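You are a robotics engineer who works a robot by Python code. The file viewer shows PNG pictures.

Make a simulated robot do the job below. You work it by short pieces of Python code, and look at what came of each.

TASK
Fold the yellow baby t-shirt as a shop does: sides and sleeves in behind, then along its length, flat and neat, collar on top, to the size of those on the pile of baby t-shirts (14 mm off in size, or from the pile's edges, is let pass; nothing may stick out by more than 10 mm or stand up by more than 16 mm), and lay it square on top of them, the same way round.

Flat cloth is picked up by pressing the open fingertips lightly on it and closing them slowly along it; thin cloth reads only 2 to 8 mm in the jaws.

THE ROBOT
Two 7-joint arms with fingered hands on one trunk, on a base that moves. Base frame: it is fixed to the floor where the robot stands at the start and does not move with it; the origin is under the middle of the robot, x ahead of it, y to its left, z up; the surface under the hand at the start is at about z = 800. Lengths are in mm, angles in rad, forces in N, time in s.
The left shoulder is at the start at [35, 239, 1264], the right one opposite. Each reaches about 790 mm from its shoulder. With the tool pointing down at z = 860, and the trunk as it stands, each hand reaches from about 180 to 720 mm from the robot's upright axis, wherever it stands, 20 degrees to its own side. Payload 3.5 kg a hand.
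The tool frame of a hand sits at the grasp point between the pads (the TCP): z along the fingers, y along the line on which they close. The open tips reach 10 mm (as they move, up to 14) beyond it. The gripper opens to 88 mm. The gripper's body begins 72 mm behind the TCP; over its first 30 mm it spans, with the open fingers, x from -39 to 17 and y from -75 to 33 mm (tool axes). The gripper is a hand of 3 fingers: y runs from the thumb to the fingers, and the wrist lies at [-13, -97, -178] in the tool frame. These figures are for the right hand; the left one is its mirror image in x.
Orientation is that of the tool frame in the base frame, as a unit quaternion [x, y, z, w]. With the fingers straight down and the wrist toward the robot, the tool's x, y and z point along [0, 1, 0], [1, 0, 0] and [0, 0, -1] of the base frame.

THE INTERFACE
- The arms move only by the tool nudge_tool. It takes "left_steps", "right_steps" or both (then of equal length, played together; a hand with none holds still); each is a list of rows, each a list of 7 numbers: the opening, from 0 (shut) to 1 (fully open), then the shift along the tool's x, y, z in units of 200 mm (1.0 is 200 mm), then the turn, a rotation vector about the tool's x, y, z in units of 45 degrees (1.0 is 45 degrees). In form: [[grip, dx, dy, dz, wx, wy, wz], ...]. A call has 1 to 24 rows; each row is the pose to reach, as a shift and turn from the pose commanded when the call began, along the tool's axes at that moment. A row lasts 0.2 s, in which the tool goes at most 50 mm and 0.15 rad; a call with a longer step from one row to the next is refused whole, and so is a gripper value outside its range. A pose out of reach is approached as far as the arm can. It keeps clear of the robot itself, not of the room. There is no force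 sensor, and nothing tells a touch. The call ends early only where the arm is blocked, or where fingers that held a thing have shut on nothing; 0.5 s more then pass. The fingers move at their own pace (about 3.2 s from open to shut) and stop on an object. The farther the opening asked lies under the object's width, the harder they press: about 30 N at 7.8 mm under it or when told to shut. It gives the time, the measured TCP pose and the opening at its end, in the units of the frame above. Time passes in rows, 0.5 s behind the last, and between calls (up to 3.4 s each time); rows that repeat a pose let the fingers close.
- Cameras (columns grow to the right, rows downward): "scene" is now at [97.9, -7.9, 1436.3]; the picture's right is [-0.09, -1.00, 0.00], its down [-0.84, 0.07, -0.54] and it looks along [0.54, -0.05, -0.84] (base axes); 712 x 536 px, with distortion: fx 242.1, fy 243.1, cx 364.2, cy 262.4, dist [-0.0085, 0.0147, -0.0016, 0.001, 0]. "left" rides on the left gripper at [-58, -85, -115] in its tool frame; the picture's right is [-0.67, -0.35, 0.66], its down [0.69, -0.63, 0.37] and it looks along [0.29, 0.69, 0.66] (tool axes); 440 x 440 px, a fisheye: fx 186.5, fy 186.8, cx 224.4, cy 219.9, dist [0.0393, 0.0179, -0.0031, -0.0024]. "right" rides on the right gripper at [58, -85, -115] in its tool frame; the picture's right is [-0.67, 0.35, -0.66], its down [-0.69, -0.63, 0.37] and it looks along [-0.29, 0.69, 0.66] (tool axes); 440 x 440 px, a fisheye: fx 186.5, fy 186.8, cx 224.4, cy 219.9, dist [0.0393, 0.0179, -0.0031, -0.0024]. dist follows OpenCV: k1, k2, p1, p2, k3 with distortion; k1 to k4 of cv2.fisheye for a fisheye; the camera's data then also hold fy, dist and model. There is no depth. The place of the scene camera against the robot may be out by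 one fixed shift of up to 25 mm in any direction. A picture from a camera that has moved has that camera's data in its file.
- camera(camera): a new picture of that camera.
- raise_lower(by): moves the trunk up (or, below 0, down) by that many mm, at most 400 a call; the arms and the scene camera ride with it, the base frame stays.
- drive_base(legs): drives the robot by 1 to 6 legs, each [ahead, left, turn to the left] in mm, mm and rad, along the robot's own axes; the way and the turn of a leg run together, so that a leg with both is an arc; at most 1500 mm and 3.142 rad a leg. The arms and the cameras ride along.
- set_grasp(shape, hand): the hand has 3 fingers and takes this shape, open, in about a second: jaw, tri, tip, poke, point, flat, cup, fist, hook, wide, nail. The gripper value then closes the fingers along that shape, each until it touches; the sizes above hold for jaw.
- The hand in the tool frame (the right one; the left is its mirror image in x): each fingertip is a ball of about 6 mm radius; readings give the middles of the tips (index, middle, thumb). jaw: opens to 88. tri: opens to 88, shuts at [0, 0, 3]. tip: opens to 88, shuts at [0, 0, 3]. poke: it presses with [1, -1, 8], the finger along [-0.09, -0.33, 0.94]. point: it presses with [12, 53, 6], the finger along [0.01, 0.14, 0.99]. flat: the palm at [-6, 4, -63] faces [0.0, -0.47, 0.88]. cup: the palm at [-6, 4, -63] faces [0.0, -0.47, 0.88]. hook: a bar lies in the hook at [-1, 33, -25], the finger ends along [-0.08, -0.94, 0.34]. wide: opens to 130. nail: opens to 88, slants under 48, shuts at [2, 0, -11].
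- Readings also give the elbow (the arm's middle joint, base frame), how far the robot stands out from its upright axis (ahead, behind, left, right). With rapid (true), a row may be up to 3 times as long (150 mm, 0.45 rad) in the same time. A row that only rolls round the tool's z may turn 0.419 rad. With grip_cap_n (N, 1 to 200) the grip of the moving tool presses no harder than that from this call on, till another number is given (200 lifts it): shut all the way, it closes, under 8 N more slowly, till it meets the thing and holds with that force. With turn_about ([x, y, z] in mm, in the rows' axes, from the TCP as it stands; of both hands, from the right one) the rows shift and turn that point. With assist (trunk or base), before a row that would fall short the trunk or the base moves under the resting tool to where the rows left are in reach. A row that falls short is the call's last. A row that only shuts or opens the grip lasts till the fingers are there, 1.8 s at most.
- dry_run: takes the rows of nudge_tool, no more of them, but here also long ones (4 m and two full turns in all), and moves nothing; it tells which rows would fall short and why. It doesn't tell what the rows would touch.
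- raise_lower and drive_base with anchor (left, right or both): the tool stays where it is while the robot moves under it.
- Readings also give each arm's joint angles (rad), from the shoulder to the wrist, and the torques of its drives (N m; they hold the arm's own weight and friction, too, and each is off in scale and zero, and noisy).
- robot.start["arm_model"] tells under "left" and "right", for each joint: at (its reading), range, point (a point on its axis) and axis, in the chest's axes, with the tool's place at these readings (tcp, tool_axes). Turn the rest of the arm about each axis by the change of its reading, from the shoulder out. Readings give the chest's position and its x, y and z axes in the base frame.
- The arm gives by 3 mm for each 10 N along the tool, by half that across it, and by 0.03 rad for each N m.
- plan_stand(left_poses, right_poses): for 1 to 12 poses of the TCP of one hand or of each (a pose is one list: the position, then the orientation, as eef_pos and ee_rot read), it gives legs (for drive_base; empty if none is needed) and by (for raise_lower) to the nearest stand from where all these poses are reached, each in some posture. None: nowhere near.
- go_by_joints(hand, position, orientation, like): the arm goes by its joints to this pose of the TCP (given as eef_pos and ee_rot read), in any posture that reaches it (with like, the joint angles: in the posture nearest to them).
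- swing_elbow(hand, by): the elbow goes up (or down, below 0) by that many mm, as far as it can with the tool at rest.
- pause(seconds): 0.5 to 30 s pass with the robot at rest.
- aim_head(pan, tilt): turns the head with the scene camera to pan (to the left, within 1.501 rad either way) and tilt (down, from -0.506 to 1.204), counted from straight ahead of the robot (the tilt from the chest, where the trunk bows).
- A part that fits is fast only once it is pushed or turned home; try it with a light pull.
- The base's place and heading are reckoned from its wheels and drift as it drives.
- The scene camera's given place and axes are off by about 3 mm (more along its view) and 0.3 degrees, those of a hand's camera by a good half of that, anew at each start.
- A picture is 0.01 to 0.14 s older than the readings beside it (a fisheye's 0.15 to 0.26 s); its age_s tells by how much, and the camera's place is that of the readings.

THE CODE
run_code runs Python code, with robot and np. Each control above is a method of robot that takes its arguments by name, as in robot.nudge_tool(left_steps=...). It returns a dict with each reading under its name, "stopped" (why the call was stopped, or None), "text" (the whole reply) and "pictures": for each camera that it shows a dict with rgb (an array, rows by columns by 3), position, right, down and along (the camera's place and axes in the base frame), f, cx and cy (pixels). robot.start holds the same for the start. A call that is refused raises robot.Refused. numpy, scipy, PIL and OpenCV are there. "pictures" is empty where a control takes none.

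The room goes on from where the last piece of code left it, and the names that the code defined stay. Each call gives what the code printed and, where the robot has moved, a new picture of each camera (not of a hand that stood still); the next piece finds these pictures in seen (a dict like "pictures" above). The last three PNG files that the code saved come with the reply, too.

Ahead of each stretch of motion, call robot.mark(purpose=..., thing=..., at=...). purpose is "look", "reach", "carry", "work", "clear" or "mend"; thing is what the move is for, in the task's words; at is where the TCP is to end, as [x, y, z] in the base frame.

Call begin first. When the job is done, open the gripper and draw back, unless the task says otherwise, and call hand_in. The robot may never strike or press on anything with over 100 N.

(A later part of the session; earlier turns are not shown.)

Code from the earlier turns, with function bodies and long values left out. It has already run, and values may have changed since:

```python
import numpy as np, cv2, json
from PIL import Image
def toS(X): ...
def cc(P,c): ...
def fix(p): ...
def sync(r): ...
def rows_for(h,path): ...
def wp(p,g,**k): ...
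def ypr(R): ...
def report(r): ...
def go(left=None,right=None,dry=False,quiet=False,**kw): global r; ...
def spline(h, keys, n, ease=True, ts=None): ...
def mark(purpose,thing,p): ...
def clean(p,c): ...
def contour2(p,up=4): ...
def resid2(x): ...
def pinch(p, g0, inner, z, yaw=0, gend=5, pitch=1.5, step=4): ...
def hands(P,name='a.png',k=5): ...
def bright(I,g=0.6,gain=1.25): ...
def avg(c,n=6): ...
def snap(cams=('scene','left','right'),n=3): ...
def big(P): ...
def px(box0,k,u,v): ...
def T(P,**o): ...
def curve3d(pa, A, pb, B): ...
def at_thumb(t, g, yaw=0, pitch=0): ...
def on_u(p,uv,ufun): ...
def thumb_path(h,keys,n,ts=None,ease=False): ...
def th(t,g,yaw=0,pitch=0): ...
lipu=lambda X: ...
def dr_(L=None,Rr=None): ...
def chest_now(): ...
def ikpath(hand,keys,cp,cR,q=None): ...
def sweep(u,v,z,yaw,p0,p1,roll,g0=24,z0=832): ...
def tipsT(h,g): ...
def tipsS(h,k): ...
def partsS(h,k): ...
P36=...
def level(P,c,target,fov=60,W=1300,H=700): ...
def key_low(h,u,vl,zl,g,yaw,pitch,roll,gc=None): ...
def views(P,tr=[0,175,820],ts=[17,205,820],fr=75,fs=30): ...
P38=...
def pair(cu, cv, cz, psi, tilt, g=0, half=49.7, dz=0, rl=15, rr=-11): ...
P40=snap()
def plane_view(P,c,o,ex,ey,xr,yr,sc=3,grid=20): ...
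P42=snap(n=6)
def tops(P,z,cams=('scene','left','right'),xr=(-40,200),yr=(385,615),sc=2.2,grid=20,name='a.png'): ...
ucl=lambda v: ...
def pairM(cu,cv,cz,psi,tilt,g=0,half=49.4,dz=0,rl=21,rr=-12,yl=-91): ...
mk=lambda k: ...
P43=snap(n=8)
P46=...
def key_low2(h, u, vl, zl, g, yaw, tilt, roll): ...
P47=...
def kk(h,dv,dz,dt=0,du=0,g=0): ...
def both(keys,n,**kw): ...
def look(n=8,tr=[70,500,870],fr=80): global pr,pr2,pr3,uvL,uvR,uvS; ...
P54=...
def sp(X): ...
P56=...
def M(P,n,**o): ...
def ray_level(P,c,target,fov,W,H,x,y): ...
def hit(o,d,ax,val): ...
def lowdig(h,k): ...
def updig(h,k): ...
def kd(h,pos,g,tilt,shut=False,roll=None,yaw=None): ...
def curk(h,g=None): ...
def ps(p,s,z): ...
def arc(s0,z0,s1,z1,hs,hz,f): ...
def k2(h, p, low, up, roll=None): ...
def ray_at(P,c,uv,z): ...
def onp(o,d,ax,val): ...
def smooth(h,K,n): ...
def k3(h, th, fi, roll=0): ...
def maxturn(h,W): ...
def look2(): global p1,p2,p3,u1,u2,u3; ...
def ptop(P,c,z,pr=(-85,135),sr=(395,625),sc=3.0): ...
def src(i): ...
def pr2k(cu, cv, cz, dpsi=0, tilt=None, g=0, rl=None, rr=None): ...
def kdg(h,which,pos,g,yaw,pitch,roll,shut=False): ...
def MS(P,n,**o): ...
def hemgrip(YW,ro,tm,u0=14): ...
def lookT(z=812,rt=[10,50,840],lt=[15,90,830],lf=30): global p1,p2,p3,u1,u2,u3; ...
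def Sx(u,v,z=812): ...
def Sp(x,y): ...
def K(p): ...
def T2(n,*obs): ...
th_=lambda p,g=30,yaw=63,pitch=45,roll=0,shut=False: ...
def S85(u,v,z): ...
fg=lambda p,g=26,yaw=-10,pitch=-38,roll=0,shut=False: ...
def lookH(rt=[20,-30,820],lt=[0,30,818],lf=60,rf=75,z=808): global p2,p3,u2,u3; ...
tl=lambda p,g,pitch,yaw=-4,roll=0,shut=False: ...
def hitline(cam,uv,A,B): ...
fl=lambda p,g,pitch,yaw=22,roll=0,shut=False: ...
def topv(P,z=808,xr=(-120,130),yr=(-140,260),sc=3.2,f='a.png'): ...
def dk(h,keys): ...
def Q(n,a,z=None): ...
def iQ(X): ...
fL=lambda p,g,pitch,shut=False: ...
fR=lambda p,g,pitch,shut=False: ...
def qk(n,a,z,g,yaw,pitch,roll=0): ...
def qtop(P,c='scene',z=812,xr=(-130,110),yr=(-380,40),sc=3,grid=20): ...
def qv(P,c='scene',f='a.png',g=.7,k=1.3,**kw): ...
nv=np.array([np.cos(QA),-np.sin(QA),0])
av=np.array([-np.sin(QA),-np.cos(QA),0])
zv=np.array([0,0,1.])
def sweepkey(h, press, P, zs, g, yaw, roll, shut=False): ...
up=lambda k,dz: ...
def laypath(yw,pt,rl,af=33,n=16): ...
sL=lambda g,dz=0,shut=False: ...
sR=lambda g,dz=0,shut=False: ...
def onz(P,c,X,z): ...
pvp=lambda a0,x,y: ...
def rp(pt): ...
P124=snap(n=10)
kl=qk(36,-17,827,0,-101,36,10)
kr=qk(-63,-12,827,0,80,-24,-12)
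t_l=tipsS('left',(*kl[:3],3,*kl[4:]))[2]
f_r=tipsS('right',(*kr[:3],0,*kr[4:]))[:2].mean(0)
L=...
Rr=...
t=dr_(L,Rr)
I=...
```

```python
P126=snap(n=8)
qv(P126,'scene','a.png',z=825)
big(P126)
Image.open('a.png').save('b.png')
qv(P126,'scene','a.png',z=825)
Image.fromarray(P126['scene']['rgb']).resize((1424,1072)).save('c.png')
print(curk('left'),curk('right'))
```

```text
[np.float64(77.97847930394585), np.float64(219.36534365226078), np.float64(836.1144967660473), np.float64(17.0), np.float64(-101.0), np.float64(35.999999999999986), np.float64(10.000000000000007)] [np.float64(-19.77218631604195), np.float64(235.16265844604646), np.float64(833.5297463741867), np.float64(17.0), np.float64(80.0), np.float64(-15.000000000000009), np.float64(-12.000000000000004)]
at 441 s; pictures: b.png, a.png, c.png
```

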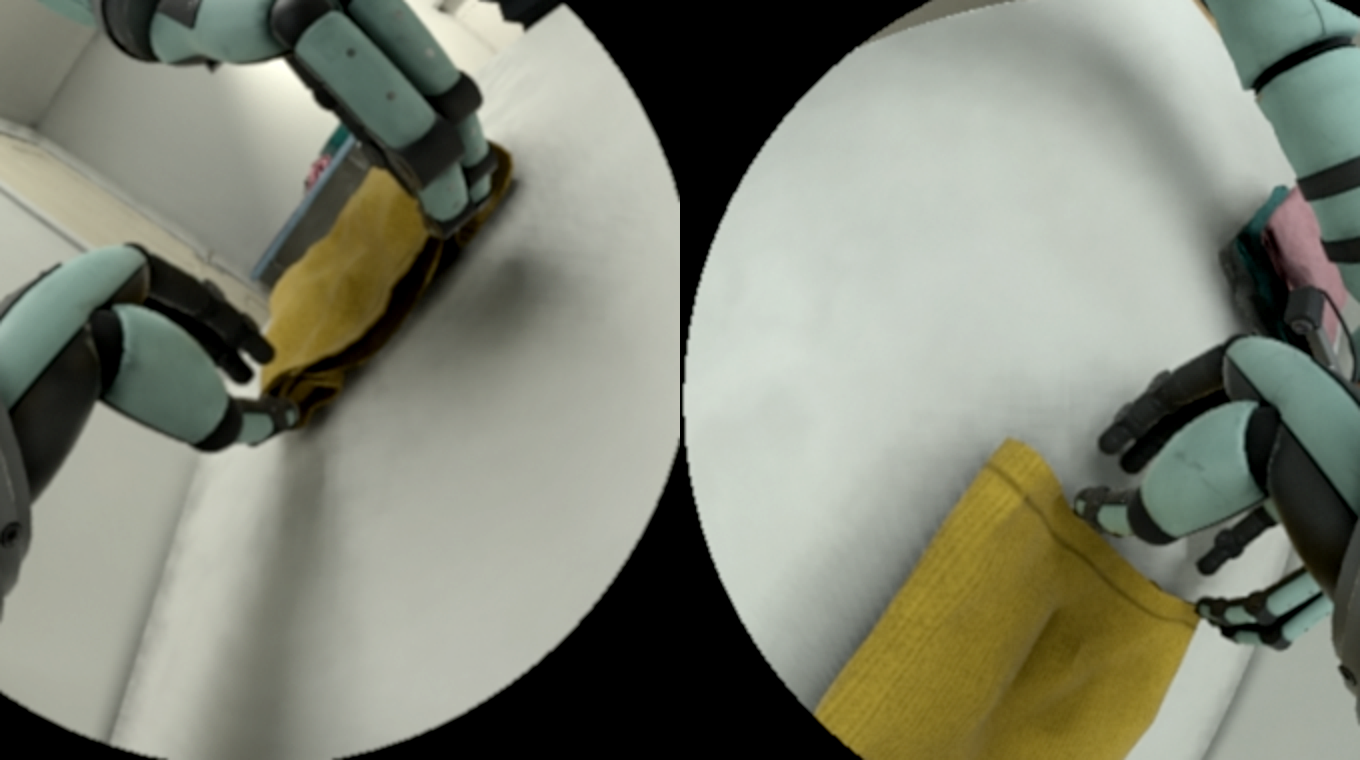

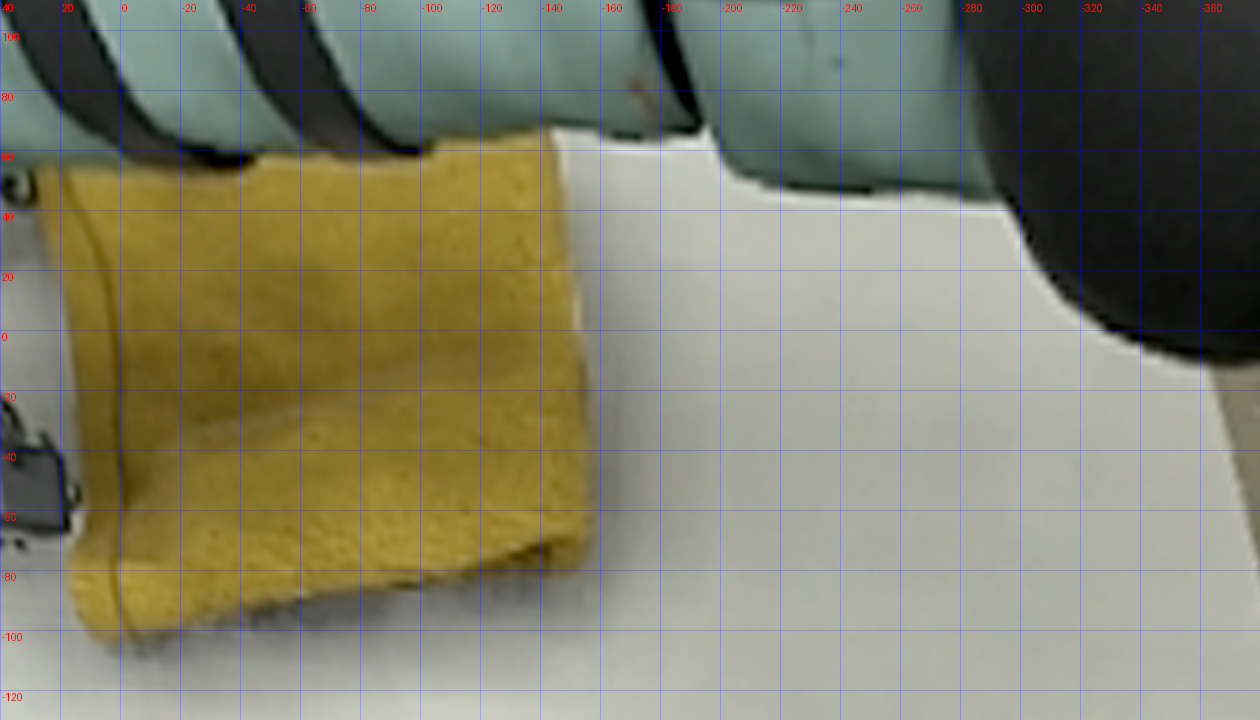

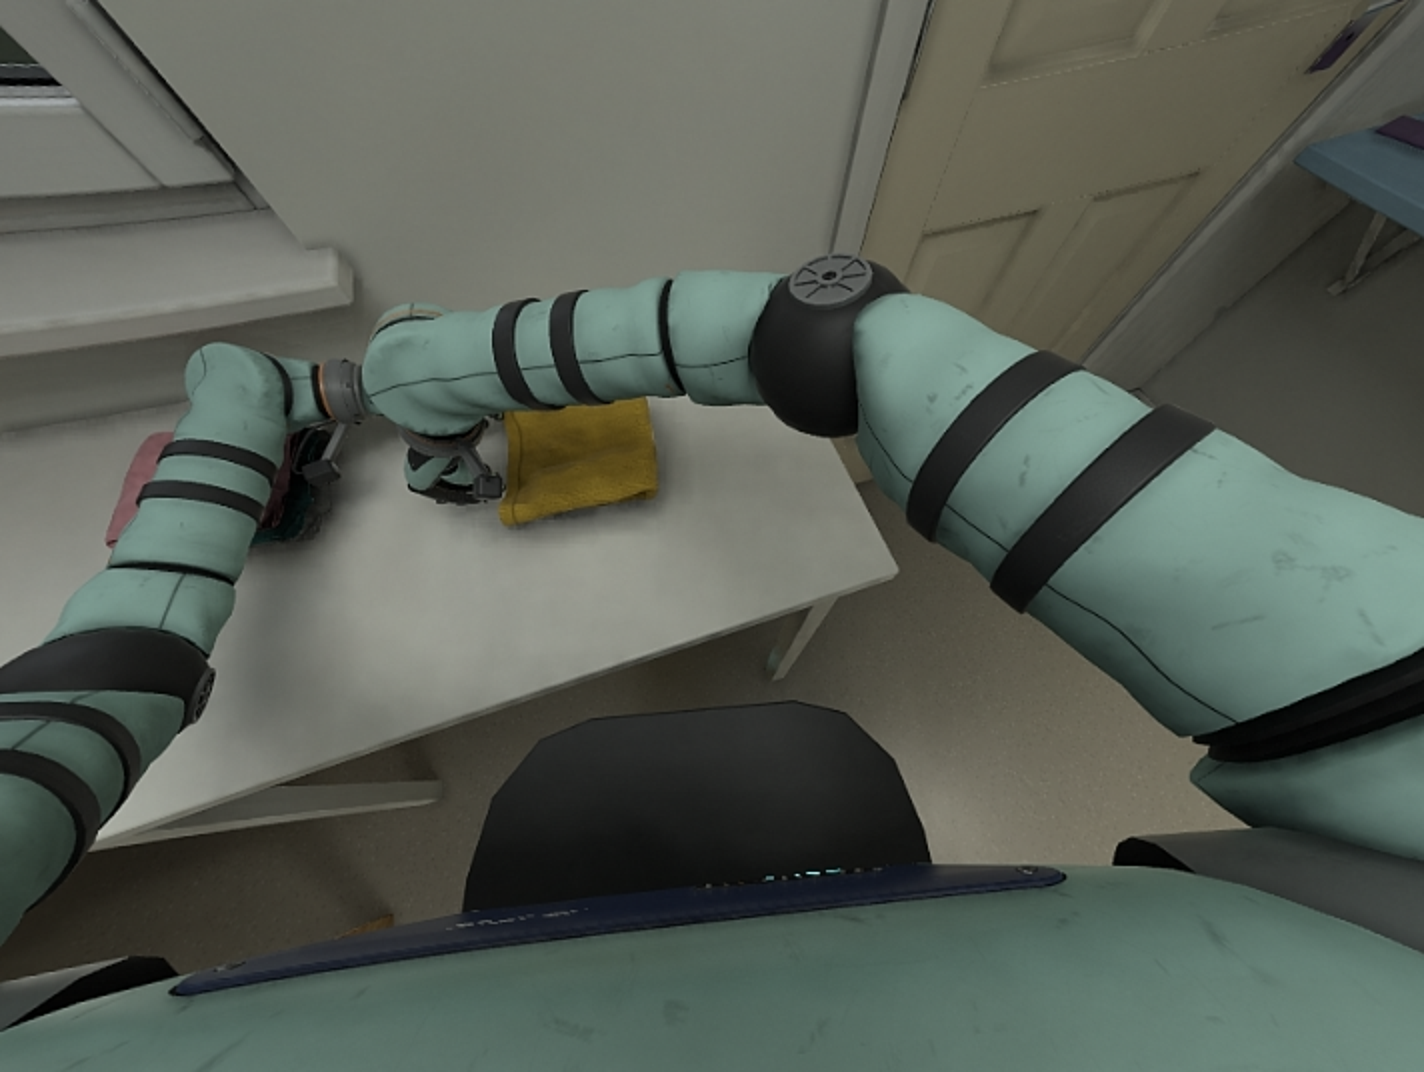

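```python
def lv(P,c,t,fov,W=650,H=450):
    I,_,_=level(P,c,t,fov=fov,W=W,H=H); return np.asarray(bright(I,.65,1.45))
rows=[]
rows.append(np.hstack([lv(P36,'scene',[17,240,820],30),lv(P40,'scene',[50,120,930],40)]))
rows.append(np.hstack([lv(P40,'right',[50,120,900],80),lv(P40,'left',[50,120,900],80)]))
Image.fromarray(np.vstack(rows)).save('a.png')
rows=[]
rows.append(np.hstack([lv(P42,'scene',[70,400,900],40),lv(P43,'scene',[70,470,880],32)]))
rows.append(np.hstack([lv(P43,'right',[60,450,880],70),lv(P43,'left',[75,425,860],70)]))
Image.fromarray(np.vstack(rows)).save('b.png')
Image.fromarray(np.hstack([ptop(P46,'scene',865),ptop(P47,'scene',865)])).save('c.png')
```

```text
at 441 s; pictures: a.png, b.png, c.png
```

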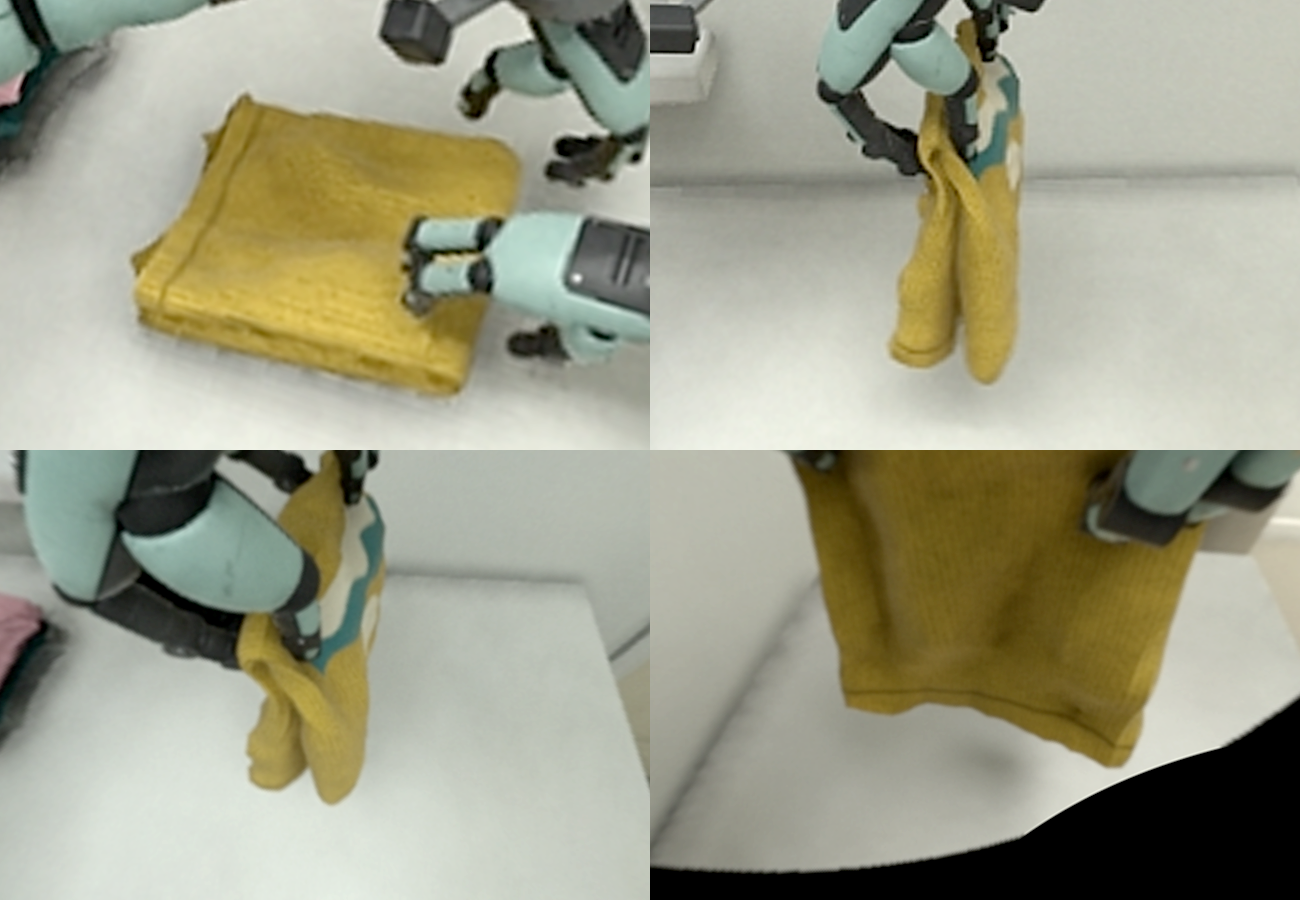

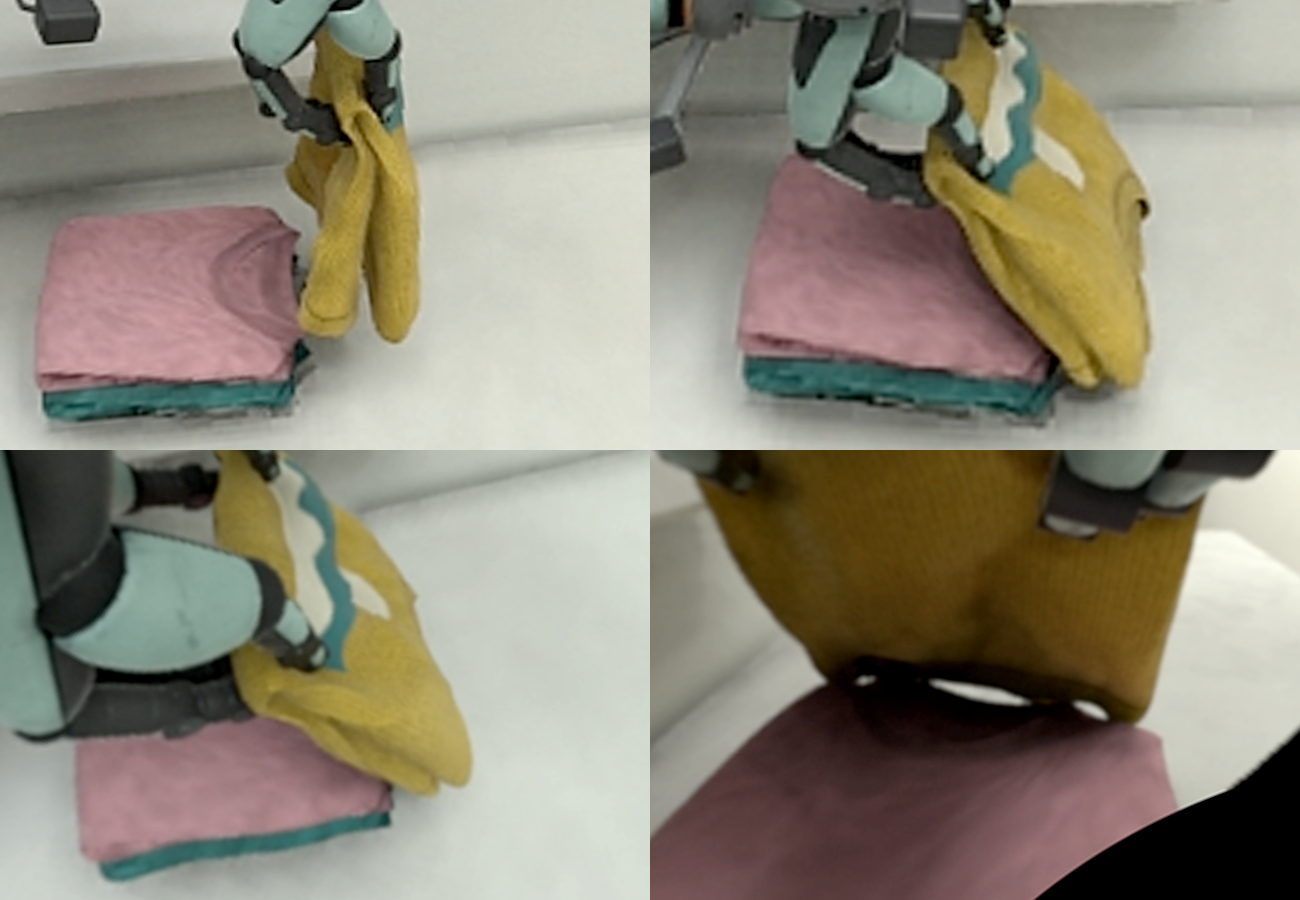

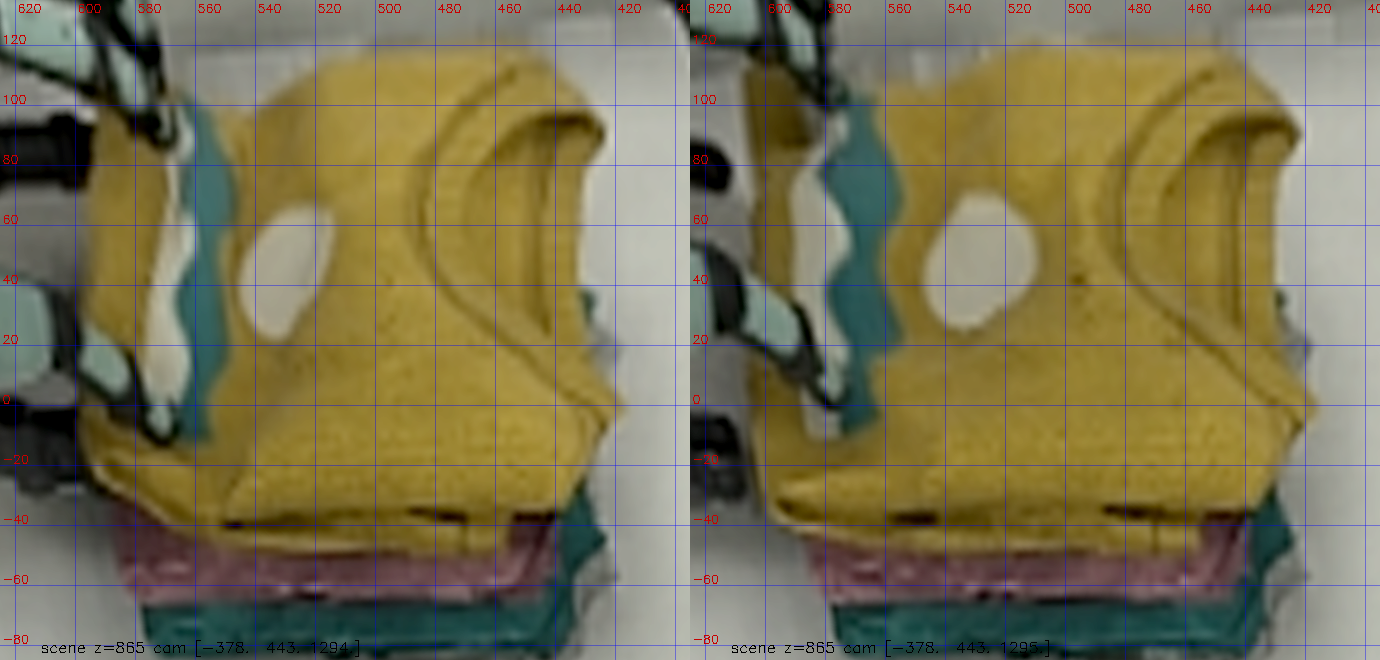

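```python
I,pL,uL=level(P126,'left',Q(-15,-18,815),fov=75,W=1300,H=600); Image.fromarray(np.asarray(bright(I,.55,1.7))).save('a.png')
I,pR,uR=level(P126,'right',Q(-15,10,820),fov=90,W=1300,H=800); Image.fromarray(np.asarray(bright(I,.7,1.3))).save('b.png')
I,pS,uS=level(P126,'scene',Q(-15,60,820),fov=24,W=1300,H=800); Image.fromarray(np.asarray(bright(I,.65,1.5))).save('c.png')
for c in ('left','right','scene'):
    X=toS(cc(P126,c)['position']); print(c,X,iQ(X))
```

```text
left [ 29.3 361.6 867.3] [ -45.3 -166.6]
right [-111.1  193.5  954.1] [-140.9   30.5]
scene [-363.3   74.9 1294.6] [-357.   206.5]
at 441 s; pictures: a.png, b.png, c.png
```

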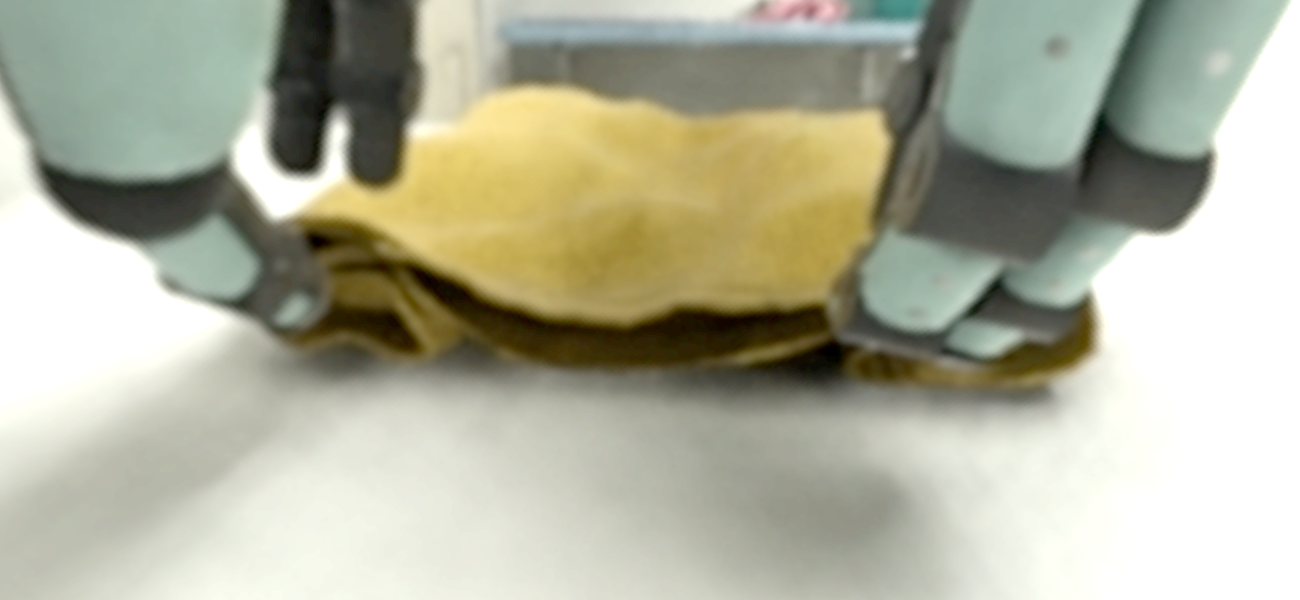

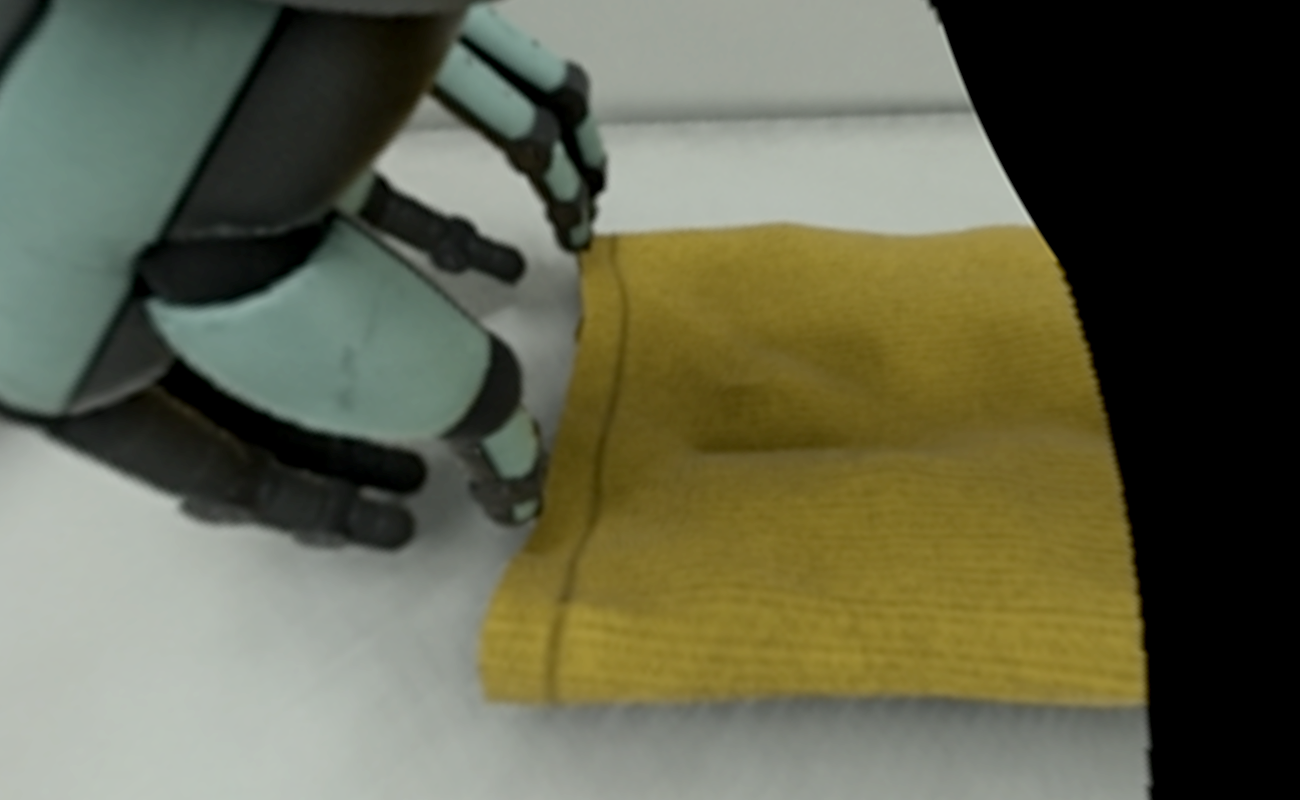

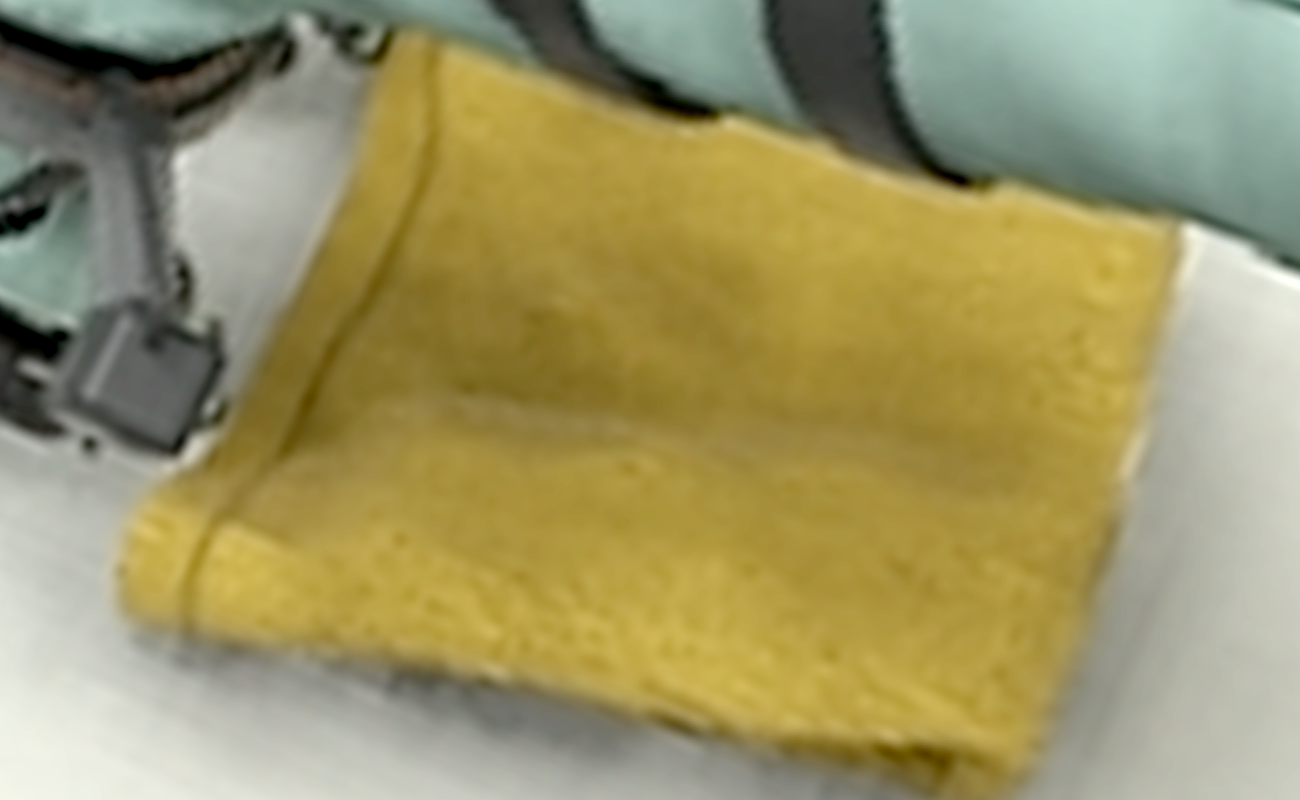

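```python
ims=[np.asarray(plane_view(P126,'left',Q(0,a,800),-nv,-zv,(-110,120),(-60,15),sc=5.5,grid=10)) for a in (-15,-26)]
Image.fromarray(np.vstack(ims)).save('a.png')
qv(P126,'right','b.png',z=828,xr=(-120,100),yr=(-180,60),sc=4)
```

```text
at 441 s; pictures: a.png, b.png
```

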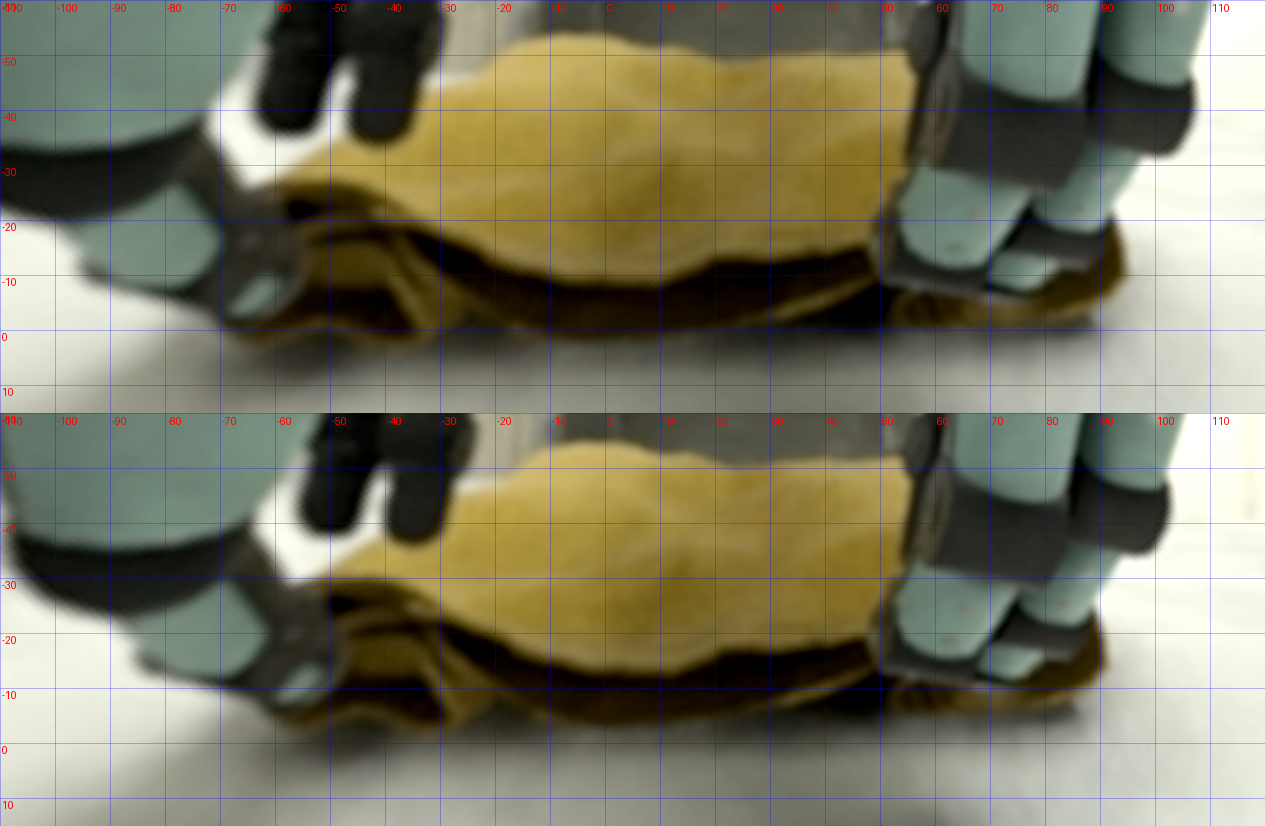

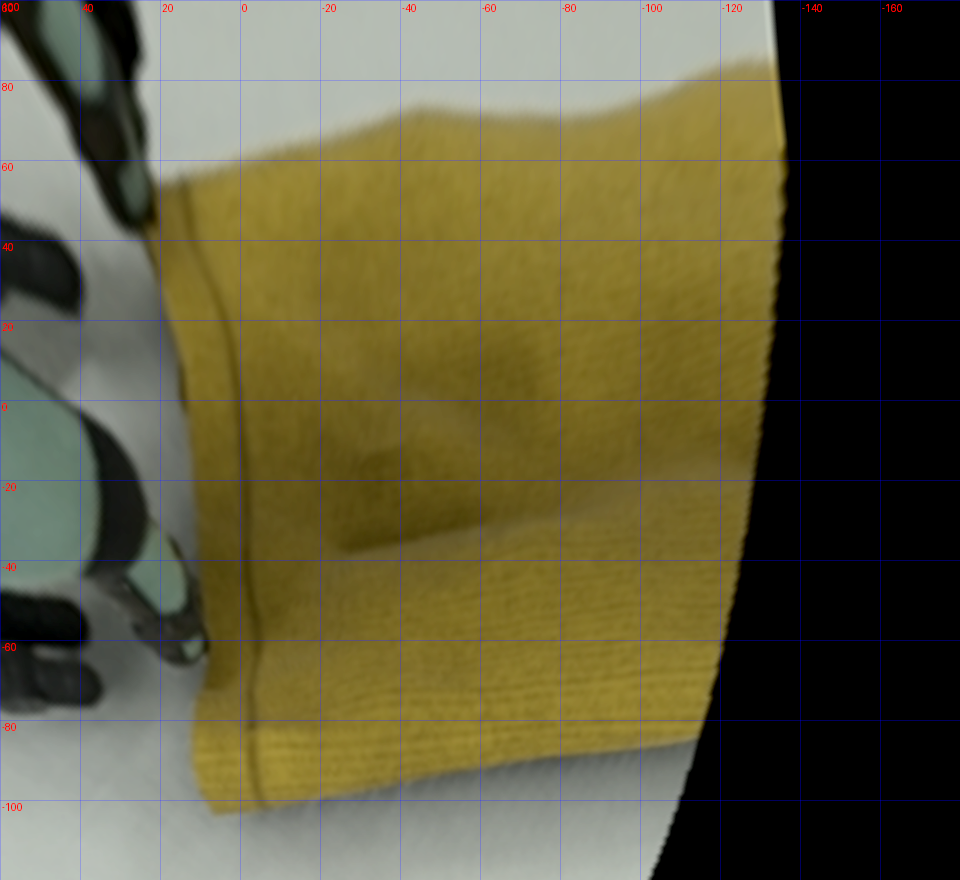

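```python
rows=[np.hstack([lv(P,'scene',[70,500,860],28) for P in (P54,P56)]),np.hstack([lv(P,'right',[60,500,865],85) for P in (P54,P56)])]
Image.fromarray(np.vstack(rows)).save('a.png')
rows=[np.hstack([lv(P,'left',[85,530,865],90) for P in (P54,P56)]),np.hstack([lv(P,'right',[10,180,820],80) for P in (P36,P38)])]
Image.fromarray(np.vstack(rows)).save('b.png')
```

```text
at 441 s; pictures: a.png, b.png
```

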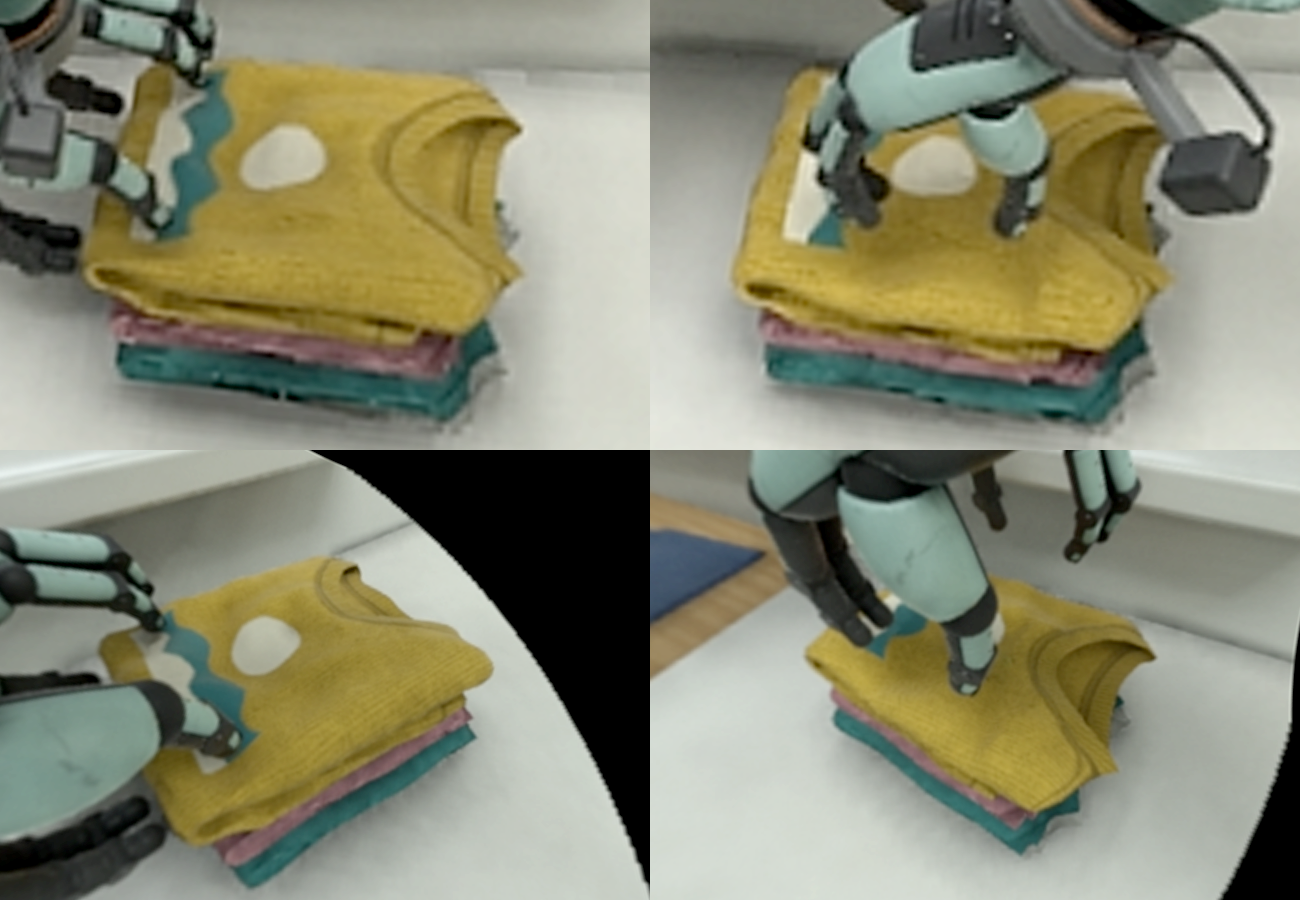

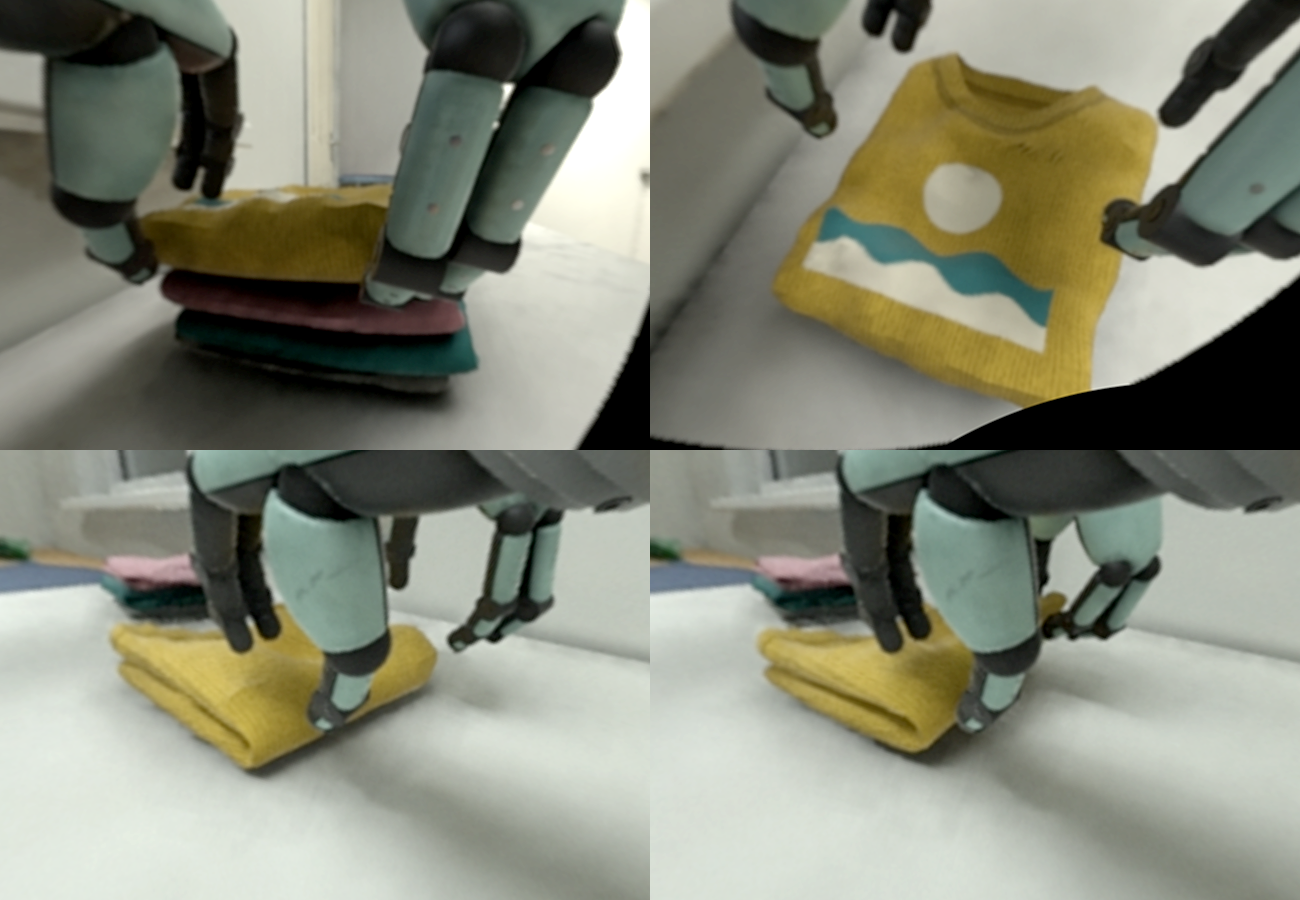

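```python
print(iQ(curk('left')[:3]),iQ(curk('right')[:3]))
kl=[qk(37,-42,866,19,-101,29,11),qk(44,25,893,27,-100.5,3,13),qk(50,112,882,37,-100,-20,15),qk(51,146,859,40,-100,-27,15)]
kr=[qk(-63,-34,863,19,80,-12,-12),qk(-62,32,886,26,80,3,-13),qk(-59,122,874,35,80,18,-15),qk(-57,157,851,38,80,24,-15)]
ts=[0,.17,.46,.78,1]
L=spline('left',kl,14,ts=ts,ease=False); Rr=spline('right',kr,14,ts=ts,ease=False)
def kof(w): return list(toS(w[0]))+[w[2]]+list(ypr(w[1]))
def tq(h,k): return [np.r_[iQ(t),round(t[2],1)].round(0).tolist() for t in tipsS(h,k)]
for a,b in zip(L,Rr): print(tq('left',kof(a)),tq('right',kof(b)))
print(maxturn('left',L),maxturn('right',Rr)); t=dr_(L,Rr); print(t)
```

```text
[ 36.3 -40.3] [-62.4 -32. ]
[[34.0, -27.0, 854.0], [47.0, -29.0, 857.0], [37.0, -54.0, 840.0]] [[-68.0, -46.0, 839.0], [-54.0, -48.0, 843.0], [-61.0, -18.0, 849.0]]
[[34.0, -26.0, 866.0], [47.0, -29.0, 868.0], [37.0, -55.0, 852.0]] [[-68.0, -47.0, 851.0], [-54.0, -49.0, 855.0], [-61.0, -18.0, 861.0]]
[[34.0, -23.0, 874.0], [48.0, -25.0, 877.0], [37.0, -53.0, 862.0]] [[-68.0, -45.0, 860.0], [-55.0, -47.0, 864.0], [-61.0, -14.0, 869.0]]
[[36.0, -8.0, 882.0], [49.0, -10.0, 885.0], [38.0, -41.0, 872.0]] [[-68.0, -33.0, 869.0], [-54.0, -34.0, 872.0], [-61.0, -0.0, 876.0]]
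[[38.0, 14.0, 887.0], [52.0, 12.0, 891.0], [40.0, -23.0, 882.0]] [[-68.0, -14.0, 876.0], [-54.0, -16.0, 880.0], [-61.0, 21.0, 880.0]]
[[40.0, 36.0, 889.0], [54.0, 35.0, 893.0], [43.0, -3.0, 888.0]] [[-67.0, 6.0, 881.0], [-54.0, 5.0, 885.0], [-60.0, 43.0, 883.0]]
[[42.0, 56.0, 887.0], [56.0, 55.0, 891.0], [44.0, 14.0, 890.0]] [[-67.0, 23.0, 882.0], [-54.0, 23.0, 886.0], [-60.0, 63.0, 882.0]]
[[44.0, 77.0, 884.0], [57.0, 76.0, 888.0], [46.0, 34.0, 891.0]] [[-66.0, 43.0, 882.0], [-53.0, 43.0, 886.0], [-59.0, 85.0, 878.0]]
[[46.0, 98.0, 879.0], [59.0, 98.0, 883.0], [47.0, 54.0, 891.0]] [[-66.0, 64.0, 881.0], [-52.0, 64.0, 885.0], [-58.0, 108.0, 874.0]]
[[47.0, 118.0, 874.0], [60.0, 119.0, 878.0], [48.0, 73.0, 890.0]] [[-65.0, 84.0, 878.0], [-52.0, 84.0, 883.0], [-58.0, 129.0, 869.0]]
[[48.0, 134.0, 868.0], [61.0, 135.0, 872.0], [49.0, 88.0, 888.0]] [[-64.0, 100.0, 876.0], [-51.0, 100.0, 880.0], [-57.0, 146.0, 864.0]]
[[48.0, 147.0, 861.0], [62.0, 148.0, 866.0], [50.0, 101.0, 884.0]] [[-64.0, 113.0, 871.0], [-50.0, 113.0, 875.0], [-56.0, 159.0, 857.0]]
[[49.0, 158.0, 852.0], [62.0, 159.0, 856.0], [50.0, 112.0, 878.0]] [[-63.0, 124.0, 864.0], [-50.0, 124.0, 868.0], [-55.0, 171.0, 848.0]]
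[[49.0, 167.0, 843.0], [62.0, 168.0, 846.0], [50.0, 121.0, 869.0]] [[-62.0, 133.0, 856.0], [-49.0, 133.0, 860.0], [-55.0, 180.0, 838.0]]
0.12587008129303137 0.0737585731368992
every row is in reach
at 441 s; pictures: scene
```

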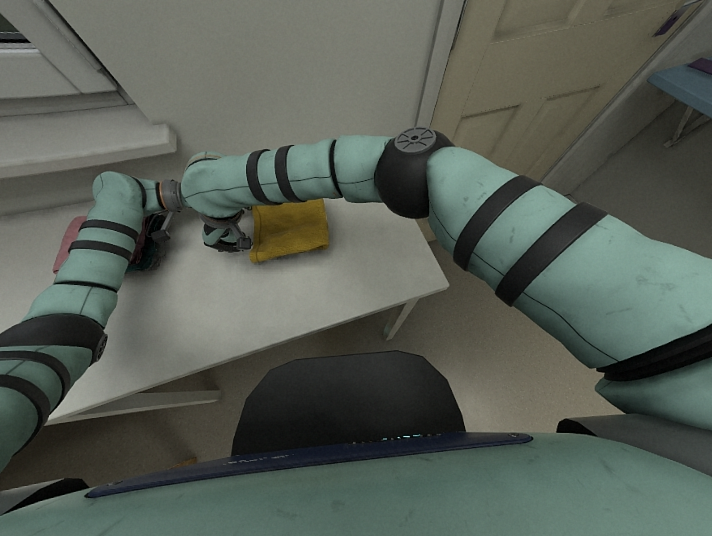

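```python
mark('reach','fold end of the folded yellow t-shirt',Q(-3,151,855))
go(L,Rr)
P127=snap(n=8)
qv(P127,'scene','a.png',z=825)
I,pR,uR=level(P127,'right',Q(-10,120,820),fov=85,W=1300,H=800); Image.fromarray(np.asarray(bright(I,.7,1.3))).save('b.png')
I,pL,uL=level(P127,'left',Q(0,90,820),fov=100,W=1300,H=800); Image.fromarray(np.asarray(bright(I,.65,1.5))).save('c.png')
for c in ('left','right','scene'):
    X=toS(cc(P127,c)['position']); print(c,X,iQ(X))
```

```text
["left joints allow a turn about the tool's z of: [1.047, -1.396]", "right joints allow a turn about the tool's z of: [0.0, -1.396]"]
t 445.3 stopped None chest z 1149.7
left S [ 47.2  33.9 859.3] cmd [ 47.2  35.  859. ] ypr [-99.9 -27.   15. ] open 39.6 q [1.18, 0.41, -0.87, 1.38, 1.5, -1.78, -0.08]
    tips [[39.9, 14.0, 844.1], [52.5, 9.9, 846.7], [51.9, 57.7, 869.5]] tool [[-4.7, 25.5, 2.9], [8.8, 26.0, 3.3], [0.0, -26.3, 2.0]] tq [13.69, 3.66, 6.8, 3.44, 0.1, 0.14, -0.02]
right S [-60.2  49.3 850.3] cmd [-60.3  50.5 851. ] ypr [ 80.   23.9 -14.8] open 37.0 q [1.2, 0.81, -1.42, 1.82, 1.7, -0.25, -0.68]
    tips [[-59.6, 74.3, 856.1], [-47.3, 70.7, 860.2], [-63.3, 27.6, 837.6]] tool [[4.8, 24.9, 3.6], [-8.6, 25.3, 2.7], [0.0, -25.2, 2.8]] tq [13.24, 3.53, 4.56, 1.38, -0.05, 0.39, 0.05]
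left [-28.9  83.4 984.1] [-34.5 117.4]
right [-167.4  -51.9  905.3] [-136.2  282.2]
scene [-363.6   72.2 1294.8] [-356.6  209.3]
at 445 s; pictures: scene, right, left, a.png, b.png, c.png
```

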